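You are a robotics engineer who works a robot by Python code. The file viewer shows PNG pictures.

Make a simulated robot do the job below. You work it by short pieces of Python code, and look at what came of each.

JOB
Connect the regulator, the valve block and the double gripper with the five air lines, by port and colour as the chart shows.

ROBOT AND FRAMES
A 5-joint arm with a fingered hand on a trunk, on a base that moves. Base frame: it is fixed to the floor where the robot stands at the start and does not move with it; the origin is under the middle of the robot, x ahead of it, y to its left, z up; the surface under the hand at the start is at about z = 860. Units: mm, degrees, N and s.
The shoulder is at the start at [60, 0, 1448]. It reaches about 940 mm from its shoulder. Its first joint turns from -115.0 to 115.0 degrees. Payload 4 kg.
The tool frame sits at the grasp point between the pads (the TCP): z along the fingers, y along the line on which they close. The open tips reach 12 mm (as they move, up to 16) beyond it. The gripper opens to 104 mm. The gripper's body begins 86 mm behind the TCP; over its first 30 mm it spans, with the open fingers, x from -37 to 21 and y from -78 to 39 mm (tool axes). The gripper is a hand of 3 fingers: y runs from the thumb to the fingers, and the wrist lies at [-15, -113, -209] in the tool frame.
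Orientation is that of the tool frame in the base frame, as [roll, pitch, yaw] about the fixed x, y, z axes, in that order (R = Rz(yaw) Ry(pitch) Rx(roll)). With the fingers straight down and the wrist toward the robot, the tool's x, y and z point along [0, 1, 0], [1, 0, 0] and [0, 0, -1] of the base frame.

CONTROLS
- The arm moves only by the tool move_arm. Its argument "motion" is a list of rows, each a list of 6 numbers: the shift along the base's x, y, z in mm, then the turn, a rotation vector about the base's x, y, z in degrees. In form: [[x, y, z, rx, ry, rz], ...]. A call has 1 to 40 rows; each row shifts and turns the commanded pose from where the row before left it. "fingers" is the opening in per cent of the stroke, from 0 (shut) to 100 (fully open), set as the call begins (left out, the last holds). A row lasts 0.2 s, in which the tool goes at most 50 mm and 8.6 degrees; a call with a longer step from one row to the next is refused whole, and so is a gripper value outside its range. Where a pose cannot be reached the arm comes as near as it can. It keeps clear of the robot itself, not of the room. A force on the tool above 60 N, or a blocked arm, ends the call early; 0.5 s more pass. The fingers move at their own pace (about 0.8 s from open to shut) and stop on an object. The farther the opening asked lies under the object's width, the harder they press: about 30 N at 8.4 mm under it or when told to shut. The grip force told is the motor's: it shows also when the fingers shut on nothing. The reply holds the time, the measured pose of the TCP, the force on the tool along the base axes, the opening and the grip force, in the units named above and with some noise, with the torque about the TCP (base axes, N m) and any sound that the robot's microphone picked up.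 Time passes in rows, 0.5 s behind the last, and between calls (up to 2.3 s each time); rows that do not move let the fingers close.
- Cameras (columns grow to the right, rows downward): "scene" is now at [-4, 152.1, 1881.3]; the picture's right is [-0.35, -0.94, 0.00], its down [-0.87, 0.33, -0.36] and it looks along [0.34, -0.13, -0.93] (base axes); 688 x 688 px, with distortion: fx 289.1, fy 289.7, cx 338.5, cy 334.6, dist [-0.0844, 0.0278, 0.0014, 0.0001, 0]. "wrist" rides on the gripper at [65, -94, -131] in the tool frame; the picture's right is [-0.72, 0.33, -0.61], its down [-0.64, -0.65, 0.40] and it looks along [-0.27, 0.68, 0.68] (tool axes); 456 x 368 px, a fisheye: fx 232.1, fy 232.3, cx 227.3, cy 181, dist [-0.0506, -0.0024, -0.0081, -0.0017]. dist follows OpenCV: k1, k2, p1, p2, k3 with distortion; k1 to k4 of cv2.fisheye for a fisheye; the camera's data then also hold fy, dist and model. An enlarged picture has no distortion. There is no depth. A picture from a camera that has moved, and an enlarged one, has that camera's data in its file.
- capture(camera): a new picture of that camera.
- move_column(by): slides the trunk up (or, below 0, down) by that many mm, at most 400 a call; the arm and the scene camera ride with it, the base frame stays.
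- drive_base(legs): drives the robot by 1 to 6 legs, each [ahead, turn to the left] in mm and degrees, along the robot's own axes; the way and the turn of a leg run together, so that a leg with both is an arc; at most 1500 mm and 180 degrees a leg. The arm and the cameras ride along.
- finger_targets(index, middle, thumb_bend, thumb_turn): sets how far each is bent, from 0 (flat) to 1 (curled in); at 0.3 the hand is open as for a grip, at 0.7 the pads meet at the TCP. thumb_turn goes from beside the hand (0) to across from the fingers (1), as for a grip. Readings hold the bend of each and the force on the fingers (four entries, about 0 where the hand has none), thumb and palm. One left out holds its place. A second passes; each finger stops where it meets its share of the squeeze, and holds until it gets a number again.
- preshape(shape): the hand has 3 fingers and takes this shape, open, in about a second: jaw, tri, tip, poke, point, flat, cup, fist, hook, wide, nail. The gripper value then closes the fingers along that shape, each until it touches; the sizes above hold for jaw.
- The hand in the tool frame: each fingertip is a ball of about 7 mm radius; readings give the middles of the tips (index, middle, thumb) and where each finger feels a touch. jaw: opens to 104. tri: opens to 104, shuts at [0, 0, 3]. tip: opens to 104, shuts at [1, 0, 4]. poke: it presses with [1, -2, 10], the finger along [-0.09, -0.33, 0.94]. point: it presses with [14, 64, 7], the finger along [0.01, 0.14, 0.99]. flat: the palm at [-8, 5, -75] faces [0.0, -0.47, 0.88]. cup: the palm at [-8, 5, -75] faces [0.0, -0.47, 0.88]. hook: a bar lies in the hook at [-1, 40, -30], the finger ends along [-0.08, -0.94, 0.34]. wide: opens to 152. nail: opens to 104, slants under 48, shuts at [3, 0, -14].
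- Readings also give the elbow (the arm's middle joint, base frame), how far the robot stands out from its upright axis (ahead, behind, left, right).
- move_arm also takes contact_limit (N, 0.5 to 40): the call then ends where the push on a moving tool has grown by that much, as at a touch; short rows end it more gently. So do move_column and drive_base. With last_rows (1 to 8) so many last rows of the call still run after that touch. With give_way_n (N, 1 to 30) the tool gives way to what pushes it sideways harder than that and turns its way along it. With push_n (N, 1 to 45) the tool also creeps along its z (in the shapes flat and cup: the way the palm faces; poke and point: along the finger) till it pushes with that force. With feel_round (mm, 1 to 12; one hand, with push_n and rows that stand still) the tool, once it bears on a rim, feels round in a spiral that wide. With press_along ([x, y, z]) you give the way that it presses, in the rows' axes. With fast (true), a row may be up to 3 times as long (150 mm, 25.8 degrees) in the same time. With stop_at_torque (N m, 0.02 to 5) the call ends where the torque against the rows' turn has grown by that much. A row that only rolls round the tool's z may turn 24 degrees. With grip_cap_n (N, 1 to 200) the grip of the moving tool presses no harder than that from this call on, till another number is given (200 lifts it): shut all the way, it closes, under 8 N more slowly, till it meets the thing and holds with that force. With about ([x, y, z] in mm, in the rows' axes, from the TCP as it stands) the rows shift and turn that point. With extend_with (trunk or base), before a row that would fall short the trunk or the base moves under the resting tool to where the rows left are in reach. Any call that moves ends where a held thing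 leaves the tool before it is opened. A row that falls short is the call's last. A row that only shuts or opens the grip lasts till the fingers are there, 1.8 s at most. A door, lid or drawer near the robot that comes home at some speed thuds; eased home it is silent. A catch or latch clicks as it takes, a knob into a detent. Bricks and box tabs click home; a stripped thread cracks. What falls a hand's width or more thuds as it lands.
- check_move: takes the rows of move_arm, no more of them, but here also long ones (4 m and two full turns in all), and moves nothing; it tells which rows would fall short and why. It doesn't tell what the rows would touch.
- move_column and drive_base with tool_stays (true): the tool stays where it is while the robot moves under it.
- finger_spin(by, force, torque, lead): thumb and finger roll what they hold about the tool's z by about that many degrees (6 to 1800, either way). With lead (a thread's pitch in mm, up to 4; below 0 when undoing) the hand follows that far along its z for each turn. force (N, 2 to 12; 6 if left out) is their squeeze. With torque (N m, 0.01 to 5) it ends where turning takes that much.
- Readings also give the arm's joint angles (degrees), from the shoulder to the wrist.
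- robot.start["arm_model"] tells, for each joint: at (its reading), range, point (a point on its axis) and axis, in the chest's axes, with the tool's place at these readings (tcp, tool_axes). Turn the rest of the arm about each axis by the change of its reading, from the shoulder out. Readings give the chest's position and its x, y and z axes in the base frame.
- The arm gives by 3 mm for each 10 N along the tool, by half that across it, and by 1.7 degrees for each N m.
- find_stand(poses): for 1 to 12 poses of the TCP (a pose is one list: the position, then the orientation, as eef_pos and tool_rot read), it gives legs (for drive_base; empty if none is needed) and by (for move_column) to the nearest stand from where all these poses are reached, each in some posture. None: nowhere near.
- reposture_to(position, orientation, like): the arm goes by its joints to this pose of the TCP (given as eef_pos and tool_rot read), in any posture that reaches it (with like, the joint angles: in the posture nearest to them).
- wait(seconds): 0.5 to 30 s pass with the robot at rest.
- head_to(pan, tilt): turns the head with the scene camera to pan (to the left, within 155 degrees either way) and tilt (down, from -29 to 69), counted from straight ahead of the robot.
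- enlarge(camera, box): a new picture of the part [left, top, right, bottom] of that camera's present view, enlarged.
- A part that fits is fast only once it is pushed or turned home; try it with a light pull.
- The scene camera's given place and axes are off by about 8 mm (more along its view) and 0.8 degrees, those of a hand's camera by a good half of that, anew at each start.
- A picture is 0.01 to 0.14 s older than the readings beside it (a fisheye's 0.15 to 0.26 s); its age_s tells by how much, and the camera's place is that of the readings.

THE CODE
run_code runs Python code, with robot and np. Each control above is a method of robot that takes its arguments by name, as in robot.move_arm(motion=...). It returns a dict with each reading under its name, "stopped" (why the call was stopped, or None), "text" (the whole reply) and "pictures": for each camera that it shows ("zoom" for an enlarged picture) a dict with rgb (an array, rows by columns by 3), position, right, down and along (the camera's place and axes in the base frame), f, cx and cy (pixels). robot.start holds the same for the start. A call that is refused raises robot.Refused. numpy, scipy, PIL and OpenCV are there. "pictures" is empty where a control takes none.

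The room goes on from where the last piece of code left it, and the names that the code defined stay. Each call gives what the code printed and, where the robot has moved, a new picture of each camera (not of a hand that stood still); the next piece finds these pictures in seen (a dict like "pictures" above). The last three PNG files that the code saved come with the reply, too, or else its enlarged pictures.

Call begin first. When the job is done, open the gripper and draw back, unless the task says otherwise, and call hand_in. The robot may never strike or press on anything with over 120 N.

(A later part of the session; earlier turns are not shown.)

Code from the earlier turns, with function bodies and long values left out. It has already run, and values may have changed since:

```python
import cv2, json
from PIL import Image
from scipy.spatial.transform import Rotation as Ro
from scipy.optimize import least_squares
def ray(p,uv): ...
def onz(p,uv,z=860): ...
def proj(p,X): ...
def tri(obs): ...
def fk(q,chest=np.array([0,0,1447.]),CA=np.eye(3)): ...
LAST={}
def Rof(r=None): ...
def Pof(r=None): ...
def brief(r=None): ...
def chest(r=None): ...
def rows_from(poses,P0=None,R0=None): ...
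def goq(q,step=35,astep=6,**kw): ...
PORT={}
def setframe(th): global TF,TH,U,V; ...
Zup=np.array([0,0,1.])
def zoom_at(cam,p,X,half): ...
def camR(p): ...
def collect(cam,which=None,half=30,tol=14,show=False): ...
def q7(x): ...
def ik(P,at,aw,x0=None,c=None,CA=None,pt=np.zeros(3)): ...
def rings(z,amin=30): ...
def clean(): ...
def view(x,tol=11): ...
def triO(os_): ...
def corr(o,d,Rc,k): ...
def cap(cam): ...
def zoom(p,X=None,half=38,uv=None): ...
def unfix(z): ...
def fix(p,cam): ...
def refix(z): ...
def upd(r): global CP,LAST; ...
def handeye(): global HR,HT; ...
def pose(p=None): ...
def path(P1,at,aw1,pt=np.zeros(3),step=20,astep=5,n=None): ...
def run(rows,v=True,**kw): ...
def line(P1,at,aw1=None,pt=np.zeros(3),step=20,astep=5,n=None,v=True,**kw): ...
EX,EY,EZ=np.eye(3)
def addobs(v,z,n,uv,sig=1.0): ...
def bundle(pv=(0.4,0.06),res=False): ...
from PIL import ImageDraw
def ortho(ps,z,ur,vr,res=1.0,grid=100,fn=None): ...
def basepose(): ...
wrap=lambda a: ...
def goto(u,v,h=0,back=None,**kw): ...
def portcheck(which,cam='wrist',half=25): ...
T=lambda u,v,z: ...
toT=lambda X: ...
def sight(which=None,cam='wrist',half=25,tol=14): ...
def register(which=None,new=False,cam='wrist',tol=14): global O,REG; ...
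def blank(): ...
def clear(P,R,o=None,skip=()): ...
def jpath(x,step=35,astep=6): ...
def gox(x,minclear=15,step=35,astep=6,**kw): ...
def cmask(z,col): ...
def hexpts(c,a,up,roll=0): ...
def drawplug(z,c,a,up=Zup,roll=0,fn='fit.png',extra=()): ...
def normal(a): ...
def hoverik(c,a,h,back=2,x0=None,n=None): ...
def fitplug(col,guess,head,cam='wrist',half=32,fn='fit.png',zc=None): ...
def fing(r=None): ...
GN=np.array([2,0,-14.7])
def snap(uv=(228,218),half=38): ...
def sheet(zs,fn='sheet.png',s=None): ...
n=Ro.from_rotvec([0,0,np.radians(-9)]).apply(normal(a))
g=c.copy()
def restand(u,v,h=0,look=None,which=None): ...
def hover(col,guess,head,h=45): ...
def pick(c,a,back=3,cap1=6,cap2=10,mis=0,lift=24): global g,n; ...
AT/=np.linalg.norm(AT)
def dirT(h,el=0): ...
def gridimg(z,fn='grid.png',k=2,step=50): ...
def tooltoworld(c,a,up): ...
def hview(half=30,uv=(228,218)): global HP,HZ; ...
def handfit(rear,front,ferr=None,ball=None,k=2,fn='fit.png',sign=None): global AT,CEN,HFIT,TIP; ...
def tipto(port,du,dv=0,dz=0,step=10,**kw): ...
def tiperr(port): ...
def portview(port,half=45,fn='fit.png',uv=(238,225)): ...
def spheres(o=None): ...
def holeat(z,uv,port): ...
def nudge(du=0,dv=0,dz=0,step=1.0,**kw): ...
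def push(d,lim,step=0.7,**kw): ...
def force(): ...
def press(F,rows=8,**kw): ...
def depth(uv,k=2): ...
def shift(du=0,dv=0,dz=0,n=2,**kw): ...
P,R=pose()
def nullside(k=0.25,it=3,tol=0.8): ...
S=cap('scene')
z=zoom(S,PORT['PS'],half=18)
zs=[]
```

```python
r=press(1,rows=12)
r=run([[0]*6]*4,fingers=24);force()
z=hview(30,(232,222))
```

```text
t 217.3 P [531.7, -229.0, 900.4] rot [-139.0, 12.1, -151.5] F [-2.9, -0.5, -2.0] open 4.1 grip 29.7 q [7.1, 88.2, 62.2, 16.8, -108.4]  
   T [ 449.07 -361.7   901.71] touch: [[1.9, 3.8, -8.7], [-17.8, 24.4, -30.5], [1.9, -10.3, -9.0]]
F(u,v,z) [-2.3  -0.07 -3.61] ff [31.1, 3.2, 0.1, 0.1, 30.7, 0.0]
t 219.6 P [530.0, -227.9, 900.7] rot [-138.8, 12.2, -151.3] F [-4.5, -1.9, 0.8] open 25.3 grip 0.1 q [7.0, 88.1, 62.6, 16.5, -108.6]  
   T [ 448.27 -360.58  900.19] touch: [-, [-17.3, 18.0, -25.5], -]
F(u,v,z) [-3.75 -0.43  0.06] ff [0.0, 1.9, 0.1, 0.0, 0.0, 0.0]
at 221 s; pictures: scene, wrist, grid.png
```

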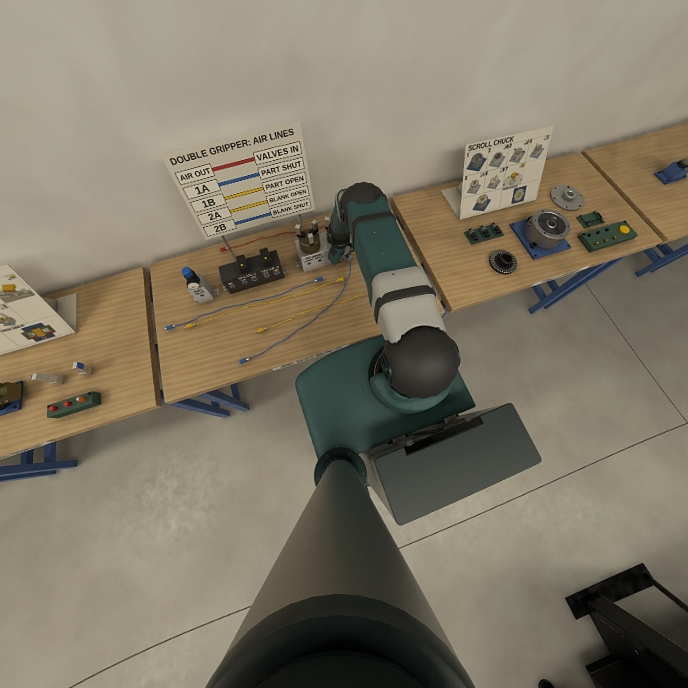

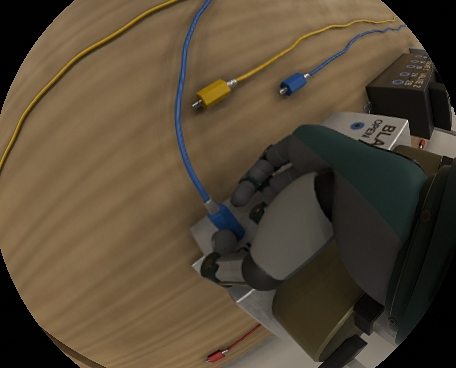

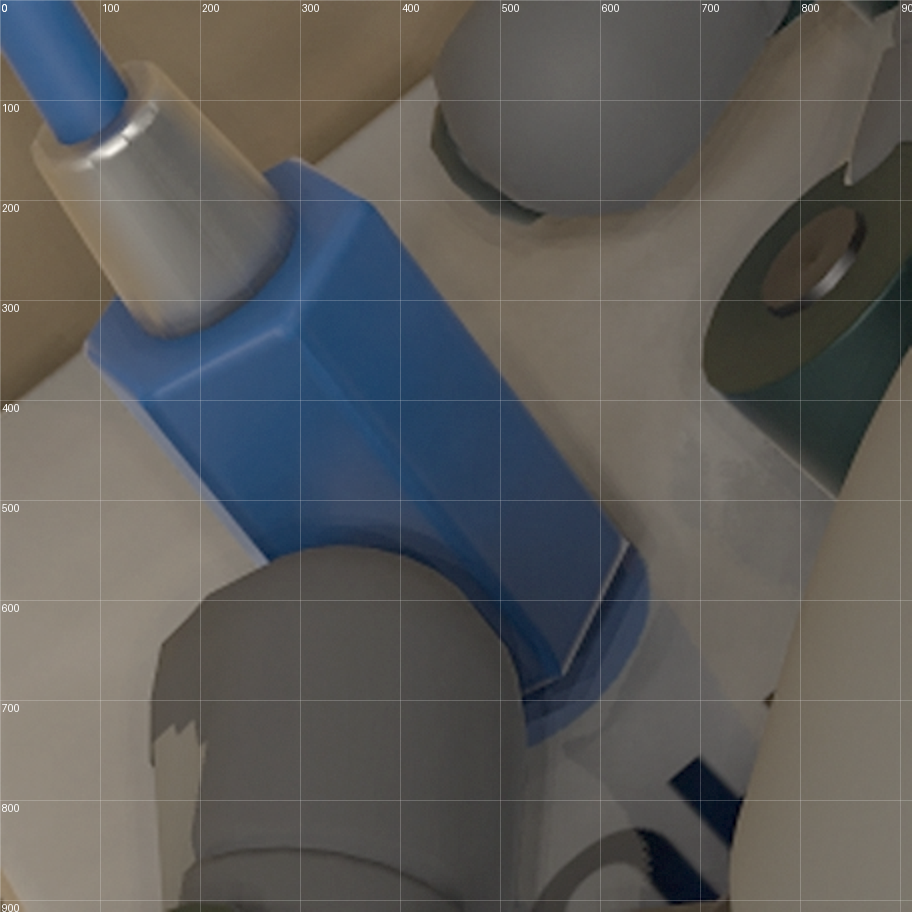

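```python
handfit({0:(85,350),1:(143,405),2:(290,325),3:(372,203),4:(298,157)},{2:(563,677),3:(630,541)},ferr=(97,115))
depth((522,627))
P,R=pose();CW=P+R@CEN;print(toT(CW))
r=shift(-4,0,0,n=2,v=False)
al=np.radians(32);A2=np.array([-np.cos(al),0,np.sin(al)]);PG=np.array([2.5,-2,-13.5])
x,e=ik(CW-5*U,A2,U,pt=PG);print(x,e,clear(*fk(q7(x),*chest()),o=24),TF.T@fk(q7(x),*chest())[1])
r=line(CW-5*U,A2,U,pt=PG,astep=2);force()
z1=snap((228,218),38)
r=run([[0]*6]*8,fingers=0,grip_cap_n=10);fing();force()
sheet([z1,snap((228,218),38)],'fit2.png')
```

```text
centre [ 3.05 -4.01 -9.68] axis [-0.97 -0.05  0.23] tip [-18.3   -5.11  -4.51] res [-0.1 -0.3  0.2 -1.   0.3  1.  -2.1 -1.1  1.2  0.1  0.6 -1.7 -0.7  1.4  0.8  1.2 -2.3 -0.2  0.1] sd [0.35 0.5  0.65] [0.59 0.64]
world axis [1.   0.03 0.06] tip T [ 464.69 -359.13  911.71]
stem depth 8.3 miss [-0.03  0.8   0.04] hole T [ 456.34 -358.61  911.24]
[ 442.74 -359.86  910.35]
[   7.43   85.45   75.61   -6.28 -117.74] 0.007540749384821948 (9.3, 'grip', 6) [[-0.85  0.    0.53]
 [-0.37  0.71 -0.6 ]
 [-0.38 -0.7  -0.6 ]]
t 223.8 P [532.9, -232.1, 901.7] rot [-130.7, 22.0, -140.6] F [0.4, -0.3, -0.2] open 25.1 grip 0.0 q [7.4, 85.8, 74.9, -5.8, -117.6]  
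   T [ 449.02 -366.46  901.59]
F(u,v,z) [ 0.08  0.03 -0.22] ff [0.0, 0.1, 0.0, 0.1, 0.0, 0.1]
t 227.2 P [533.2, -232.3, 901.7] rot [-130.7, 22.0, -140.7] F [0.6, 0.3, -0.6] open 9.7 grip 10.2 q [7.5, 85.8, 74.9, -5.7, -117.6]  
   T [ 449.19 -366.69  901.7 ] touch: [[2.3, 7.1, -14.5], -, [3.7, -8.0, -14.7]]
   ff [8.4, 0.1, 0.0, 0.0, 8.4, 0.0] tips [[3.2, 11.2, -14.3], [-8.8, -2.1, -58.8], [2.3, -12.7, -16.8]] touch [[2.3, 7.1, -14.5], None, [3.7, -8.0, -14.7]] bend [0.74, 1.0, 0.5, 1.0]
F(u,v,z) [1.04 0.71 0.53] ff [8.3, 0.1, 0.1, 0.0, 8.4, 0.0]
at 228 s; pictures: scene, wrist, fit.png, fit2.png
```

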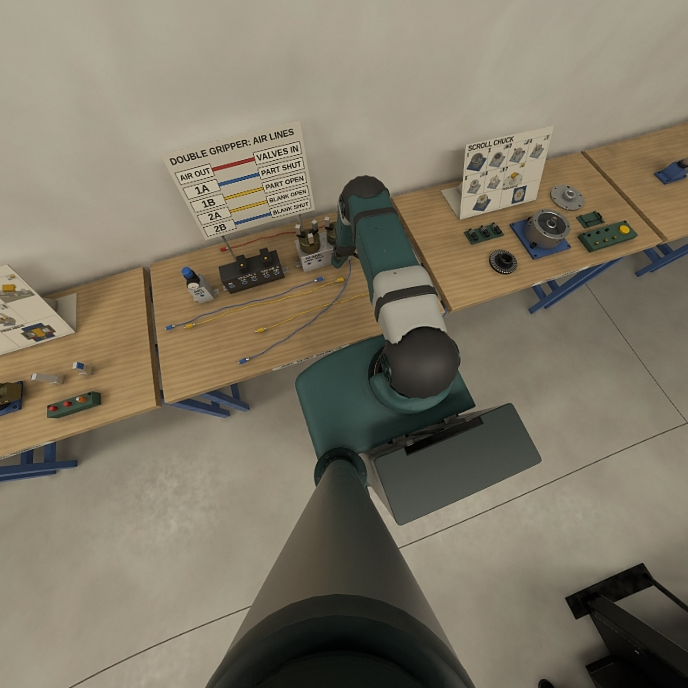

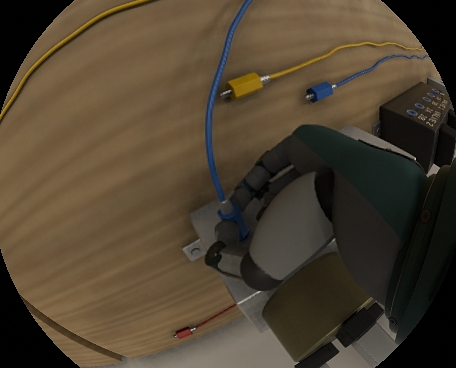

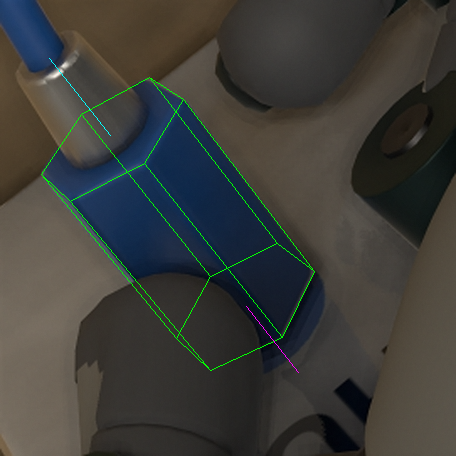

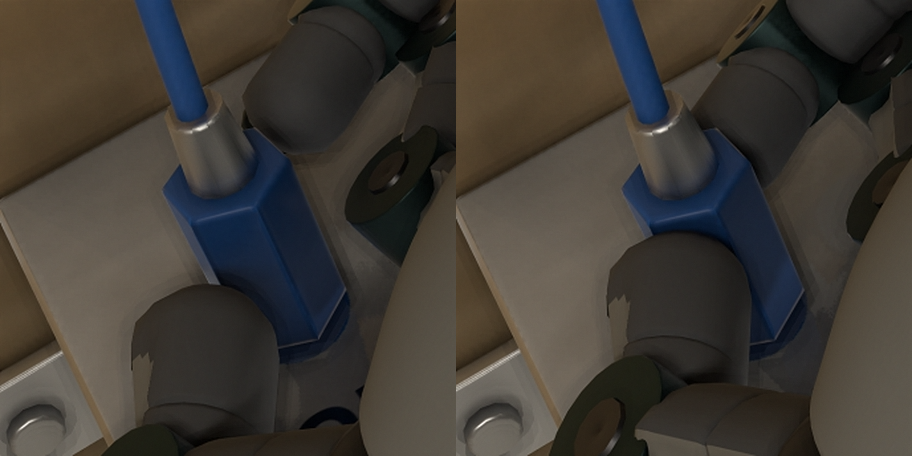

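```python
AT=A2.copy();P,R=pose();TIP=R.T@(CW+22*U-P);CEN=TIP-22*AT
zs=[]
r=run([[0]*6]*3,fingers=0,grip_cap_n=30,v=False)
for F in (12,18,24):
    r=press(F,rows=7);tiperr('PS');zs.append(snap((232,222),30))
    if 'click' in r['text'] or r['finger forces'][1]>2: break
    f=np.array(r['contact_force'])@TF
    shift(0,np.clip(.2*f[1],-1,1),np.clip(.2*f[2],-1,1),n=1,v=False)
sheet(zs,'fit.png',400)
```

```text
t 228.8 P [533.0, -232.1, 901.3] rot [-130.8, 22.0, -140.8] F [0.3, 1.2, -0.7] open 7.5 grip 30.4 q [7.5, 85.8, 74.8, -5.6, -117.6]  
   T [ 449.09 -366.45  901.24] touch: [[0.6, 6.8, -11.0], -, [1.5, -8.0, -11.8]]
t 230.4 P [532.6, -230.5, 899.9] rot [-131.0, 21.7, -140.7] F [-10.7, -1.7, -0.6] open 8.0 grip 30.1 q [7.3, 86.3, 73.5, -4.4, -117.7]  
   T [ 450.44 -365.24  900.58] touch: [[0.6, 5.9, -10.5], -, [3.5, -7.8, -12.5]]
F(u,v,z) [-9.08  1.31 -0.12] ff [27.6, 0.0, 0.0, 0.0, 27.5, 0.0]
tip-port (u,v,z) cam-pose [ 8.55  1.73 -1.75] eef [ 7.41  2.55 -2.43] axis [ 1.    0.   -0.01]
t 230.7 P [532.6, -230.5, 899.9] rot [-131.0, 21.7, -140.7] F [-9.6, -1.8, -1.0] open 8.0 grip 30.0 q [7.4, 86.3, 73.5, -4.5, -117.7]  
   T [ 450.45 -365.16  900.56] touch: [[0.7, 5.6, -11.5], -, [3.8, -7.7, -13.1]]
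t 232.3 P [537.3, -230.1, 900.3] rot [-130.9, 21.7, -140.5] F [-15.6, -5.1, -0.3] open 8.3 grip 30.1 q [7.3, 86.8, 72.5, -3.8, -117.7]  
   T [ 452.06 -364.52  898.6 ] touch: [[2.8, 5.8, -12.1], -, [5.1, -8.5, -14.4]] heard: snap
F(u,v,z) [-15.65   0.32   0.01] ff [28.9, 0.0, 0.0, 0.0, 31.8, 0.1]
tip-port (u,v,z) cam-pose [10.15  2.5  -3.73] eef [12.01  1.72 -2.03] axis [ 1.    0.   -0.01]
t 232.6 P [537.3, -230.0, 900.2] rot [-130.9, 21.7, -140.5] F [-15.7, -3.7, 0.5] open 7.9 grip 30.0 q [7.2, 86.8, 72.5, -3.8, -117.7]  
   T [ 452.17 -364.44  898.59] touch: [[1.9, 5.5, -12.1], -, [5.1, -8.3, -14.3]]
t 234.3 P [538.0, -229.1, 899.1] rot [-131.0, 21.5, -140.4] F [-22.6, -7.5, -0.3] open 8.0 grip 29.7 q [7.2, 87.1, 71.4, -2.8, -117.8]  
   T [ 455.64 -364.01  898.43] touch: [[1.8, 5.6, -13.5], -, [7.3, -7.4, -15.4]]
F(u,v,z) [-21.45  -0.76   0.01] ff [28.9, 0.1, 0.1, 0.0, 35.0, 0.0]
tip-port (u,v,z) cam-pose [13.75  3.01 -3.94] eef [12.97  2.53 -3.29] axis [ 1.    0.   -0.01]
t 234.5 P [538.1, -229.0, 899.0] rot [-131.1, 21.5, -140.5] F [-22.4, -8.6, 0.5] open 8.1 grip 30.3 q [7.2, 87.1, 71.4, -2.8, -117.8]  
   T [ 455.7  -363.99  898.4 ] touch: [[2.0, 5.3, -13.3], -, [6.8, -8.1, -14.2]]
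at 235 s; pictures: scene, wrist, fit.png
```

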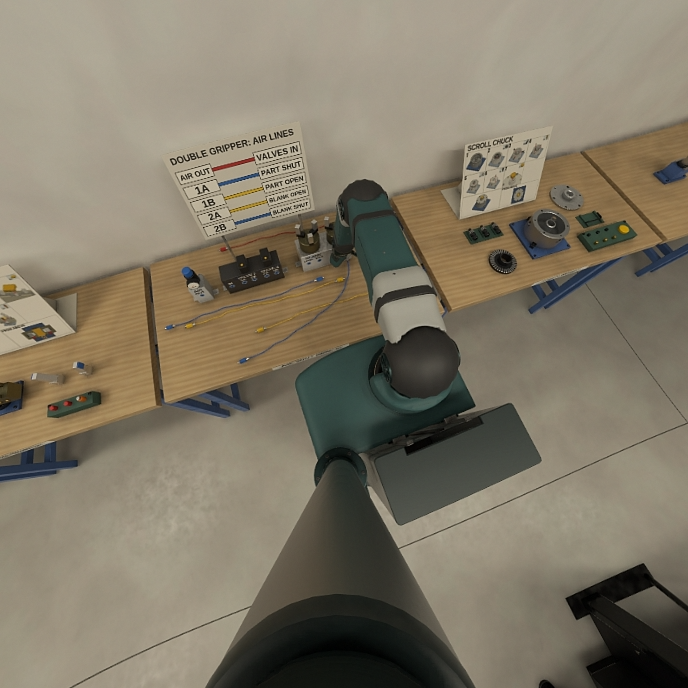

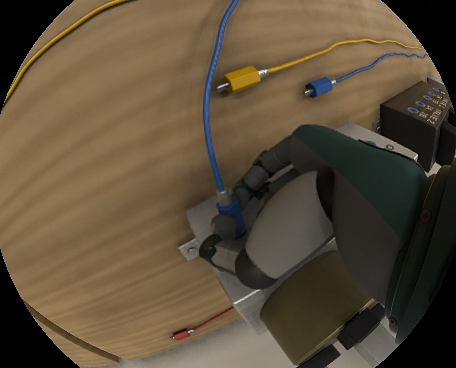

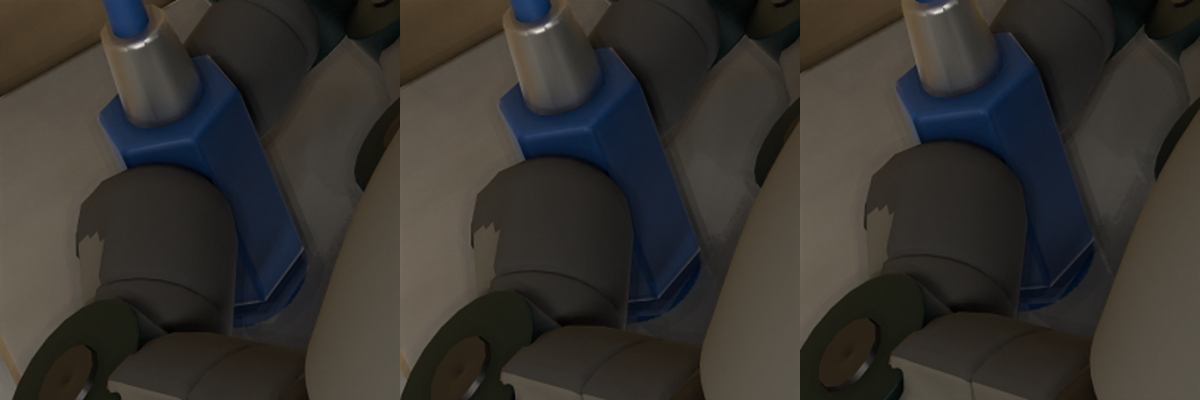

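```python
def pulltest(F=6):
    P,R=pose();rows,xs=path(P+R@TIP-12*U,AT,None,TIP,step=1.0)
    for row in rows:
        r=run([row,[0]*6],v=False) if False else upd(robot.move_arm(motion=[row.tolist()]))
        f=np.array(r['contact_force'])@TF
        if f[0]>F or r['stopped']: break
    f=force();tiperr_=toT(pose()[0]+pose()[1]@TIP);print('tip',tiperr_,[l for l in r['text'].split('\n') if 'heard' in l]);return f
f=pulltest()
z1=snap((232,222),30)
r=shift(1.2,0,0,n=1,v=False);force()
r=run([[0]*6]*4,fingers=26)
z=hview(30,(232,222));sheet([z1,z],'fit.png')
```

```text
F(u,v,z) [-2.58  2.77 -0.27] ff [28.6, 0.0, 0.1, 0.0, 29.7, 0.0]
tip [ 469.26 -357.58  908.4 ] []
t 240.3 P [536.3, -230.9, 898.8] rot [-130.9, 21.8, -140.6] F [-4.5, 2.5, 0.0] open 7.1 grip 29.8 q [7.3, 86.4, 73.2, -4.3, -117.8]  
   T [ 453.71 -364.53  899.85] touch: [[1.8, 7.0, -12.0], -, [4.9, -7.4, -13.6]]
F(u,v,z) [-3.97  3.04 -0.15] ff [29.3, 0.1, 0.0, 0.0, 28.3, 0.0]
t 243.6 P [535.8, -231.0, 898.5] rot [-130.9, 21.8, -140.5] F [-0.5, 0.4, 0.0] open 28.3 grip 0.0 q [7.3, 86.4, 73.3, -4.4, -117.8]  
   T [ 453.26 -364.52  899.45]
at 244 s; pictures: scene, wrist, grid.png, fit.png
```

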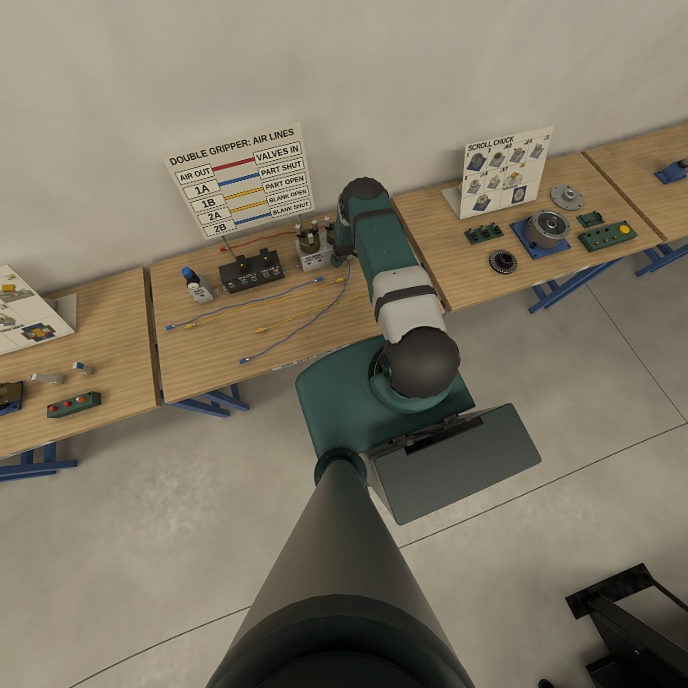

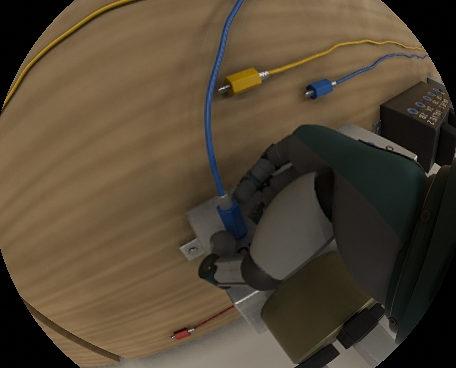

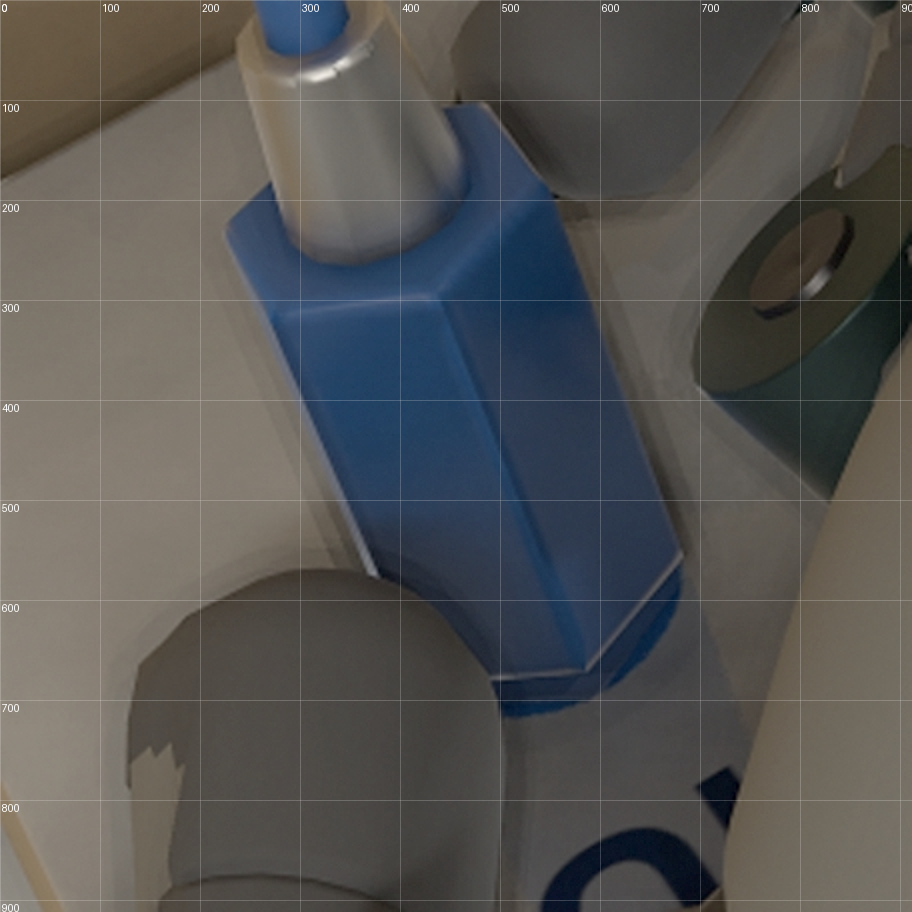

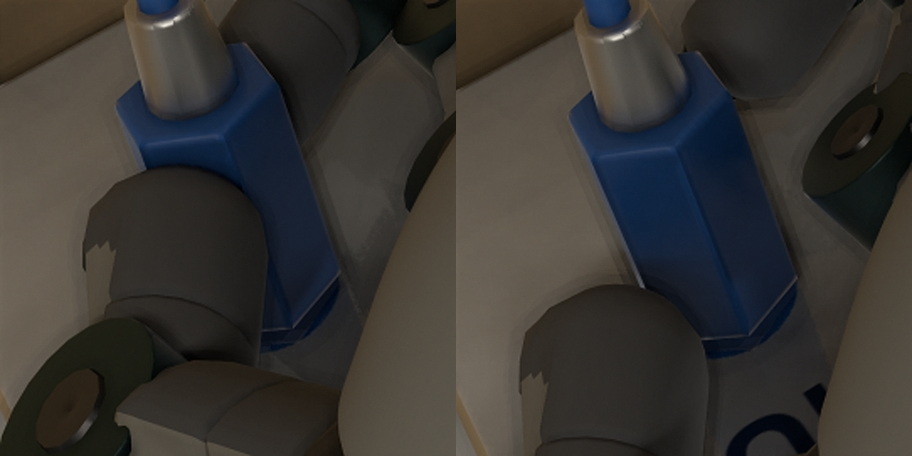

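```python
handfit({0:(225,232),1:(275,320),2:(438,298),3:(552,195),4:(485,103)},{2:(587,669),3:(683,553)},ferr=(313,25))
depth((548,598))
P,R=pose();CW=P+R@CEN
r=line(CW-3*U,A2,U,pt=PG,n=2,v=False)
r=run([[0]*6]*8,fingers=0,grip_cap_n=20,v=False);z1=snap((232,222),30);tiperr('PS')
def pull(F=6):
    r=run([[0]*6]*10,push_n=F,press_along=(-U).tolist(),v=False);print('pull F(u,v,z)',np.array(r['contact_force'])@TF,'ff',r['finger forces'])
pull();tiperr('PS');z2=snap((232,222),30)
r=press(1,rows=8,v=False)
r=run([[0]*6]*4,fingers=28,v=False);sheet([z1,z2,snap((232,222),30)],'fit2.png',400)
```

```text
centre [  2.1   -1.99 -15.  ] axis [-0.87 -0.08  0.48] tip [-17.06  -3.85  -4.36] res [-1.1 -1.8 -1.   0.1  1.8  1.1 -1.4 -4.2  1.4 -0.7  0.1  0.9 -0.1  1.3  0.2  3.3  1.9 -0.2  0.1] sd [0.38 0.54 0.66] [0.59 0.5 ]
world axis [ 1.   -0.02  0.09] tip T [ 465.51 -358.17  911.23]
stem depth 8.0 miss [0.   0.39 0.08] hole T [ 457.54 -357.61  910.6 ]
t 247.5 P [537.0, -230.8, 902.0] rot [-130.5, 22.2, -140.4] F [1.7, 0.5, 2.4] open 9.0 grip 20.1 q [7.4, 85.9, 74.0, -5.2, -117.8]  
   T [ 453.84 -365.48  903.26] touch: [[2.4, 5.8, -10.8], -, [0.8, -7.9, -9.9]]
tip-port (u,v,z) cam-pose [8.48 0.86 4.16] eef [8.07 0.46 2.91] axis [ 1.   -0.02  0.1 ]
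t 249.7 P [537.4, -230.9, 903.9] rot [-130.5, 22.4, -140.5] F [4.9, 3.6, 2.0] open 8.5 grip 19.6 q [7.4, 85.7, 74.4, -5.6, -117.8]  
   T [ 452.   -365.26  903.48] touch: [[2.7, 7.6, -11.1], -, [1.0, -7.8, -9.5]]
pull F(u,v,z) [5.69 2.14 2.  ] ff [14.9, 0.0, 0.0, 0.0, 15.3, 0.0]
tip-port (u,v,z) cam-pose [6.6  1.06 4.43] eef [8.4  0.21 4.85] axis [ 0.99 -0.02  0.1 ]
t 251.5 P [538.4, -230.7, 902.1] rot [-130.6, 22.2, -140.5] F [-2.5, 0.0, 1.0] open 9.2 grip 19.9 q [7.3, 86.0, 73.7, -5.0, -117.8]  
   T [ 455.27 -364.38  902.88] touch: [[4.3, 5.4, -11.0], -, [3.1, -6.8, -10.1]]
F(u,v,z) [-0.61  0.84  1.93] ff [16.0, 0.0, 0.0, 0.0, 16.2, 0.0]
t 253.4 P [537.2, -229.2, 903.6] rot [-130.5, 22.2, -140.2] F [-2.7, -0.8, 0.1] open 29.3 grip 0.1 q [7.2, 86.0, 73.6, -4.9, -117.8]  
   T [ 454.11 -363.79  902.84] touch: [-, [-17.5, 33.0, -25.9], -]
at 253 s; pictures: scene, wrist, fit.png, fit2.png
```

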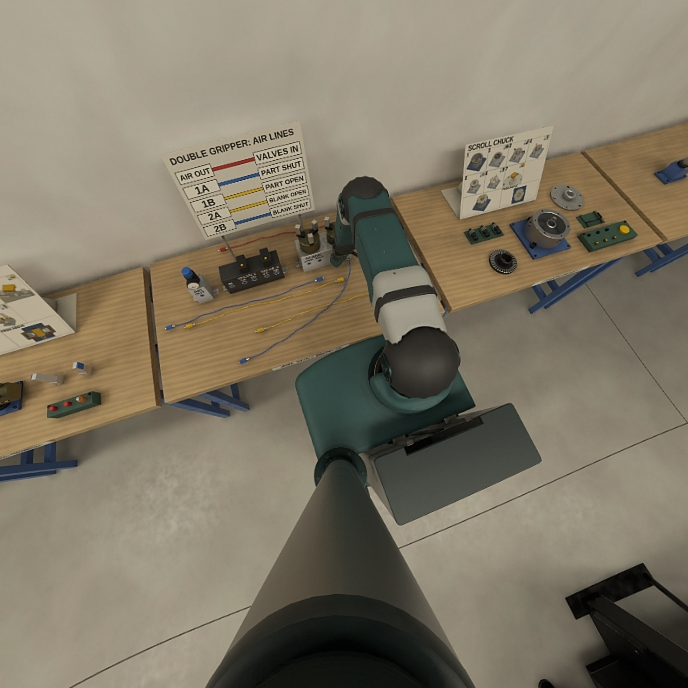

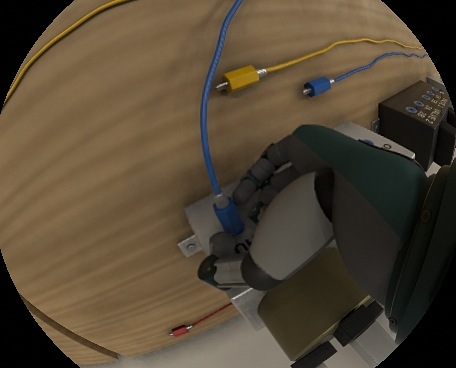

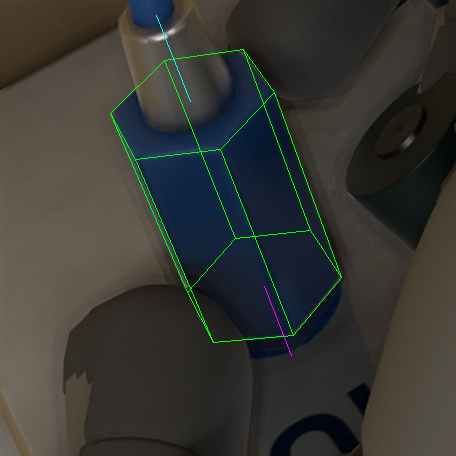

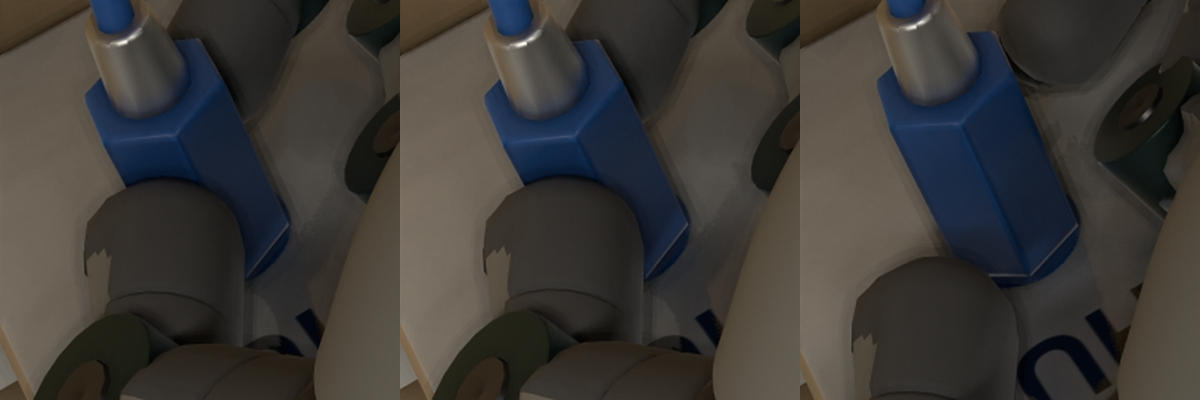

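```python
def leave():
    P,R=pose();line(P-8*U,AT,None,step=8,v=False)
    P,R=pose();line(P-40*R[:,2],AT,None,step=10,v=False)
    P,R=pose();line(P-40*U+70*Zup,AT,None,step=20)
leave()
r=gox([24,72,115,-45,-10])
W=cap('wrist');z=zoom(W,PORT['PS']-12*U,half=22);gridimg(z)
S=cap('scene');z2=zoom(S,PORT['PS']-12*U,half=14);Image.fromarray(z2['rgb']).save('fit2.png')
print(toT(W['position']))
```

```text
t 257.1 P [465.2, -225.3, 997.1] rot [-131.2, 22.8, -140.6] F [0.0, 0.0, -0.1] open 29.1 grip 0.1 q [5.6, 66.1, 103.1, -14.7, -115.8]  
   T [ 386.54 -342.74  998.68]
t 261.8 P [379.5, -338.1, 951.0] rot [179.6, 6.1, 90.7] F [-0.2, 0.0, 0.4] open 29.1 grip 0.1 q [24.0, 72.2, 114.8, -44.9, -10.0]  
   T [ 272.1  -425.44  950.63]
[ 200.   -325.56 1072.04]
at 262 s; pictures: scene, wrist, grid.png, fit2.png
```

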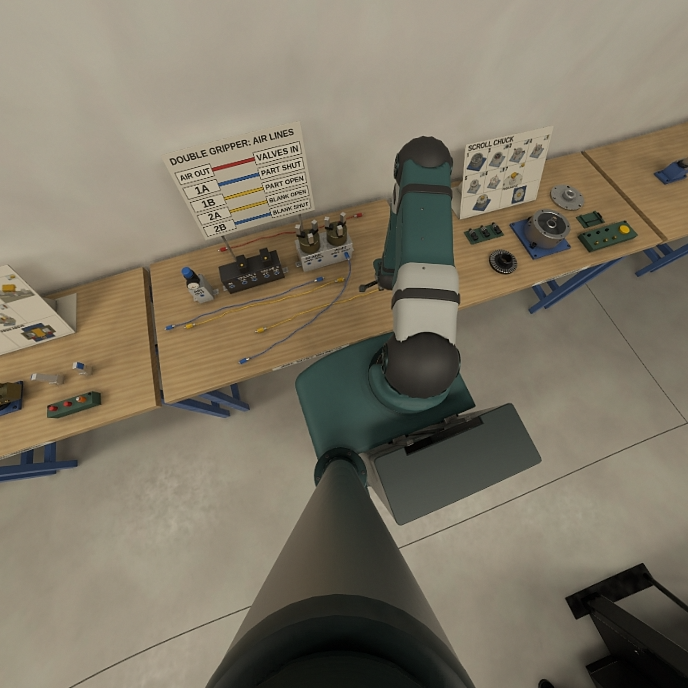

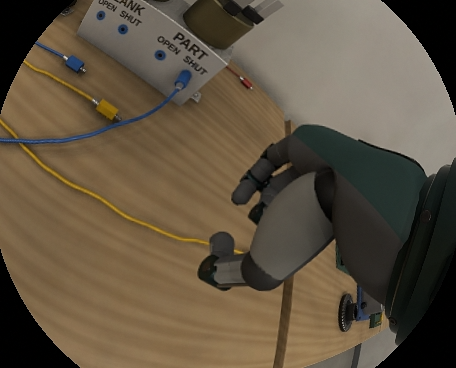

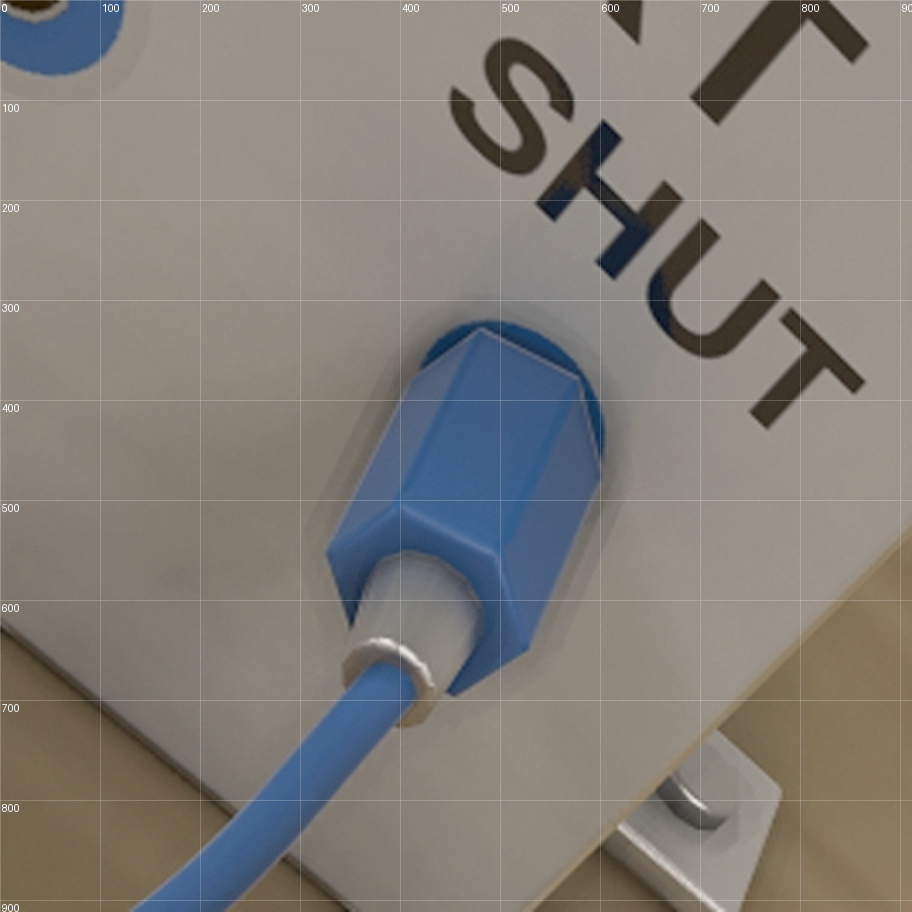

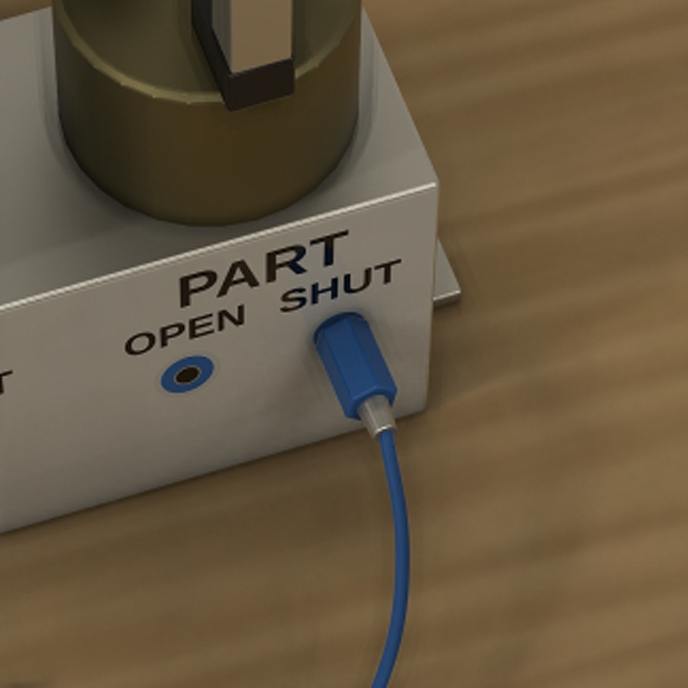

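```python
from scipy import ndimage as ndi
def hulldist(hull,pts):
    h=hull;e=np.roll(h,-1,0)-h;nn=np.stack([e[:,1],-e[:,0]],1);nn/=np.linalg.norm(nn,axis=1,keepdims=True)+1e-9
    if ((h.mean(0)-h[0])@nn[0])>0: nn=-nn
    return ((pts[:,None,:]-h[None])*nn[None]).sum(2).max(1)
def chull(uv): return uv[cv2.convexHull(uv.astype(np.float32),returnPoints=False).ravel()]
def autofit(col,fn='fit.png',half=34,uv0=(228,218),yprior=-3.0,quiet=False):
    global AT,TIP,CEN,HFIT,HZ,HP
    HZ=z=snap(uv0,half);HP=P,R=pose()
    sc_=z['f']/((P+R@CEN-z['position'])@z['along']);m=cmask(z,col).astype(np.uint8);k=int(sc_*5.2)|1
    mo=cv2.morphologyEx(m,cv2.MORPH_OPEN,cv2.getStructuringElement(cv2.MORPH_ELLIPSE,(k,k)))
    nl,lab,st,ce=cv2.connectedComponentsWithStats(mo);uv=proj(z,P+R@CEN)
    i=min([i for i in range(1,nl) if st[i,4]>sc_**2*30],key=lambda i:np.linalg.norm(ce[i]-uv))
    nl2,lab2=cv2.connectedComponents(m);j=np.bincount(lab2[lab==i]).argmax()
    m2=((lab2==j)&(cv2.dilate((lab==i).astype(np.uint8),np.ones((int(sc_*9)|1,)*2,np.uint8))>0)).astype(np.uint8)
    cs,_=cv2.findContours(m2,cv2.RETR_EXTERNAL,cv2.CHAIN_APPROX_NONE);pts=max(cs,key=len)[:,0,:].astype(float)
    hl=chull(pts);pts=pts[hulldist(hl,pts)>-1.6][::2]
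    A0=AT.copy();C0=CEN.copy();e1=np.cross(A0,EZ);e1/=np.linalg.norm(e1);e2=np.cross(A0,e1)
    def mk(x):
        a=A0+x[3]*e1+x[4]*e2;a=a/np.linalg.norm(a);s=e1-(e1@a)*a;s/=np.linalg.norm(s);return x[:3],a,np.cos(x[5])*s+np.sin(x[5])*np.cross(a,s)
    def f(x):
        c,a,up=mk(x);d=hulldist(chull(proj(z,P+hexpts(c,a,up)@R.T)),pts)+0.3
        d=np.where(d>0,d,-np.sqrt(4*np.log1p(d*d/4)))
        return np.r_[d/4,(c[1]-(c[0]-3)*a[1]/a[0]-yprior)/1.0,x[3:5]/0.15,(c-C0)/3]
    s=min((least_squares(f,np.r_[C0+dz*EZ,0,0,np.radians(r0)],x_scale=[1,1,1,.05,.05,.1]) for r0 in (0,15,30,45) for dz in (-1.5,1.5)),key=lambda s:s.cost)
    c,a,up=mk(s.x);AT=a;CEN=c;TIP=c+22*a;HFIT=(c,a,up)
    print('fit centre',c,'axis',a,'alpha',np.degrees(np.arcsin(a[2])).round(1),'cost',round(s.cost,1),len(pts),'world',(R@a)@TF)
    I=drawplug(z,P+R@c,R@a,R@up,fn=None);d=ImageDraw.Draw(I)
    for q in pts: d.point(tuple(q),fill=(255,0,0))
    if fn: I.save(fn)
    return I
def findhole(port,half=28,rng=6):
    P,R=pose();z=zoom(cap('wrist'),P+R@(TIP),half=half)
    im=cv2.GaussianBlur(z['rgb'].astype(float),(0,0),1.0);b=(im[...,2]-im[...,0])/(im[...,2]+im[...,0]+10)
    occ=np.zeros(b.shape,np.uint8);c,a,up=HFIT
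    cv2.fillConvexPoly(occ,chull(proj(z,P+np.vstack([hexpts(c,a,up)])@R.T)).astype(np.int32),1);occ=cv2.dilate(occ,np.ones((9,9),np.uint8))
    b[occ>0]=np.nan;an=np.linspace(0,2*np.pi,72,endpoint=False);cir=np.cos(an)[:,None]*V+np.sin(an)[:,None]*Zup
    def samp(X):
        uv=proj(z,X);return ndi.map_coordinates(b,[uv[:,1],uv[:,0]],order=1,cval=np.nan)
    def score(dv,dz):
        X=PORT[port]+dv*V+dz*Zup;s=0
        for ri,ro,w in((7.1,7.9,1),(6.6,8.4,1),(4.2,3.0,1)): s+=w*np.nansum(np.clip(samp(X+ri*cir)-samp(X+ro*cir),-.1,.3))
        return s
    g_=np.arange(-rng,rng+.01,.5);best=max((score(a_,b_),a_,b_) for a_ in g_ for b_ in g_)
    g_=np.arange(-.5,.51,.1);best=max((score(best[1]+a_,best[2]+b_),best[1]+a_,best[2]+b_) for a_ in g_ for b_ in g_)
    X=PORT[port]+best[1]*V+best[2]*Zup;e=(X-(P+R@TIP))@TF;print('hole-model',np.round(best[1:],1),'score',round(best[0],1),'hole-tip',e)
    I=drawplug(z,P+R@c,R@a,R@up,fn=None);d=ImageDraw.Draw(I)
    for rad in (3.5,7.5): d.line([tuple(q) for q in proj(z,X+rad*np.vstack([cir,cir[:1]]))],fill=(255,0,0))
    return e,I,best
restand(-175,-15,look=[22,66,118,-40,0])
c,a=hover('yellow',(373,-309),-90)
```

```text
[[0, 83.20139456026084], [247.35319225812142, 0], [0, -84.17569830748042]]
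t 272.1 P [237.8, -6.1, 1007.4] rot [-176.0, -0.2, 94.6] F [0.3, -0.2, 0.0] open 29.1 grip 0.0 q [10.0, 61.8, 135.1, -49.9, 0.3]  
base [-177.8  -16.2   -0.8]
before [('1A', [0.2, -0.9]), ('1B', [0.2, -1.1]), ('2A', [0.1, -1.3]), ('2B', [0.1, -1.3]), ('BO', [-0.9, -1.5]), ('BS', [-1.3, -1.6])]
shift [-1.19 -0.52 -0.11] res [0.24 0.18 0.15 0.21 0.12 0.09]
yellow u,v,head [ 371.31 -304.97  -90.76] rms 0.42
alpha 25.2 clear (38.6, 'grip', 5)
at 276 s; pictures: scene, wrist, fit.png
```

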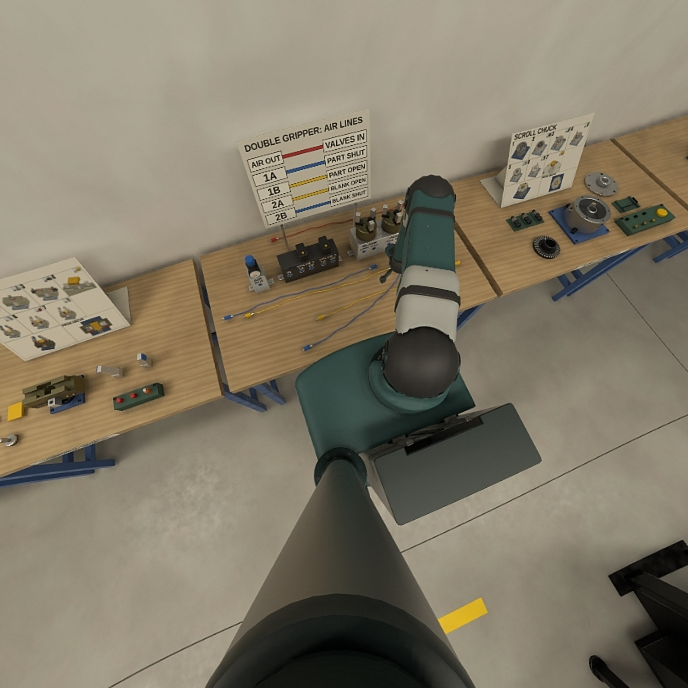

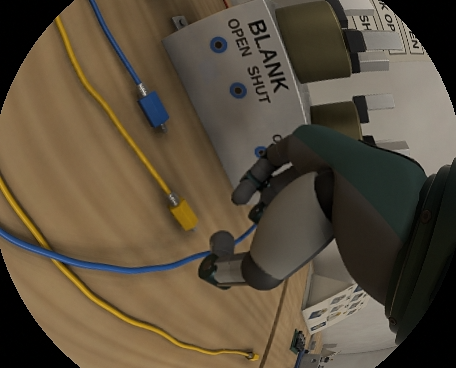

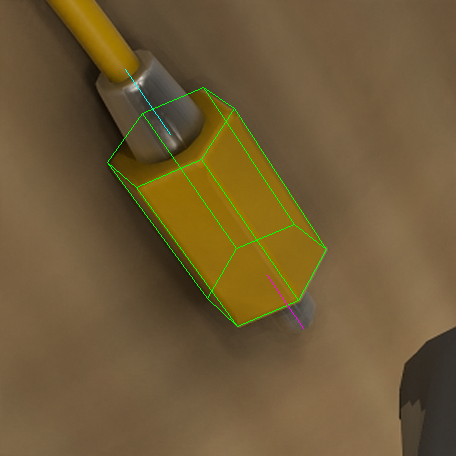

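```python
def afterpick(col,c,a,P0,R0):
    global CEN,AT
    CEN=R0.T@(c-P0);AT=R0.T@a
def pick(c,a,col,back=3.5,cap1=6,cap2=10,mis=0,lift=30):
    global g,n,CEN,AT
    n=Ro.from_rotvec([0,0,np.radians(mis)]).apply(normal(a));g=c-back*a
    line(g+[0,0,14],EY,n,pt=GN,step=12,v=False)
    line(g+[0,0,4],EY,n,pt=GN,step=5,v=False,contact_limit=4)
    run([[0]*6]*7,push_n=3,press_along=[0,0,-1],v=False);fing()
    P,R=pose();print('err',(P+R@GN-g)@TF,'axis',R.T@a);zs=[snap()]
    run([[0]*6]*10,fingers=0,push_n=3,press_along=[0,0,-1],grip_cap_n=cap1,v=False)
    run([[0]*6]*4,fingers=0,grip_cap_n=cap2,v=False);fing()
    P,R=pose();AT=R.T@a;AT[1]=0;AT/=np.linalg.norm(AT);CEN=np.array([3.3,-3,-12])+back*AT
    r=line(P+[0,0,lift],EY,step=6,v=False);fing()
    if r['stopped']: sheet(zs+[snap()],'fit2.png',400);return False
    upd(robot.wait(seconds=.5));zs.append(autofit(col,fn=None));sheet(zs,'fit2.png',456);return True
ok=pick(c,a,'yellow')
```

```text
t 279.8 P [441.8, -199.8, 856.2] rot [-179.9, 24.9, 105.0] F [0.7, 0.0, 2.7] open 28.9 grip 0.1 q [29.2, 92.4, 77.9, -34.0, -37.8]  
   T [ 371.54 -310.14  857.54] touch: [[5.9, 17.8, -7.3], -, -]
   ff [2.3, 0.0, 0.0, 0.0, 0.2, 0.1] tips [[2.3, 22.6, -13.8], [-8.9, -4.0, -46.3], [2.3, -21.7, -15.1]] touch [[5.9, 17.8, -7.3], None, None] bend [0.71, 0.93, 0.5, 1.0]
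err [ 0.28 -0.68  2.34] axis [-0.91 -0.    0.42]
t 282.3 P [441.7, -199.4, 856.3] rot [179.9, 24.9, 104.9] F [-0.8, -1.4, 4.2] open 11.3 grip 6.1 q [29.2, 92.4, 77.9, -33.9, -37.7]  
   T [ 371.53 -309.75  857.76] touch: [[5.8, 6.7, -11.5], -, [2.7, -12.2, -12.9]]
t 283.3 P [441.6, -199.2, 857.7] rot [-179.9, 24.9, 105.2] F [-2.4, -1.9, 6.4] open 7.9 grip 9.9 q [29.1, 92.2, 78.2, -33.9, -37.8]  
   T [ 370.76 -308.06  856.51] touch: [[3.2, 4.6, -11.2], -, [2.3, -11.3, -12.0]]
   ff [13.4, 0.0, 0.1, 0.0, 15.0, 0.1] tips [[3.0, 10.3, -12.7], [-9.2, -4.1, -59.0], [2.2, -14.5, -15.4]] touch [[3.2, 4.6, -11.2], None, [2.3, -11.3, -12.0]] bend [0.74, 1.0, 0.5, 1.0]
t 284.7 P [440.2, -198.4, 886.9] rot [-179.9, 25.0, 105.1] F [0.0, 0.7, -1.3] open 9.1 grip 4.2 q [29.2, 87.2, 83.8, -34.6, -37.9]  
   T [ 370.26 -309.31  885.78] touch: [[4.1, 4.5, -11.5], -, [4.6, -11.5, -12.0]]
   ff [4.9, 0.0, 0.1, 0.0, 4.5, 0.0] tips [[4.2, 9.4, -13.1], [-9.4, -2.5, -57.2], [3.5, -17.2, -15.2]] touch [[4.1, 4.5, -11.5], None, [4.6, -11.5, -12.0]] bend [0.75, 1.0, 0.5, 1.0]
fit centre [-1.59 -2.87 -8.5 ] axis [-0.91 -0.02  0.41] alpha 24.1 cost 15.3 176 world [-0.03 -1.    0.02]
at 285 s; pictures: scene, wrist, fit2.png
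```

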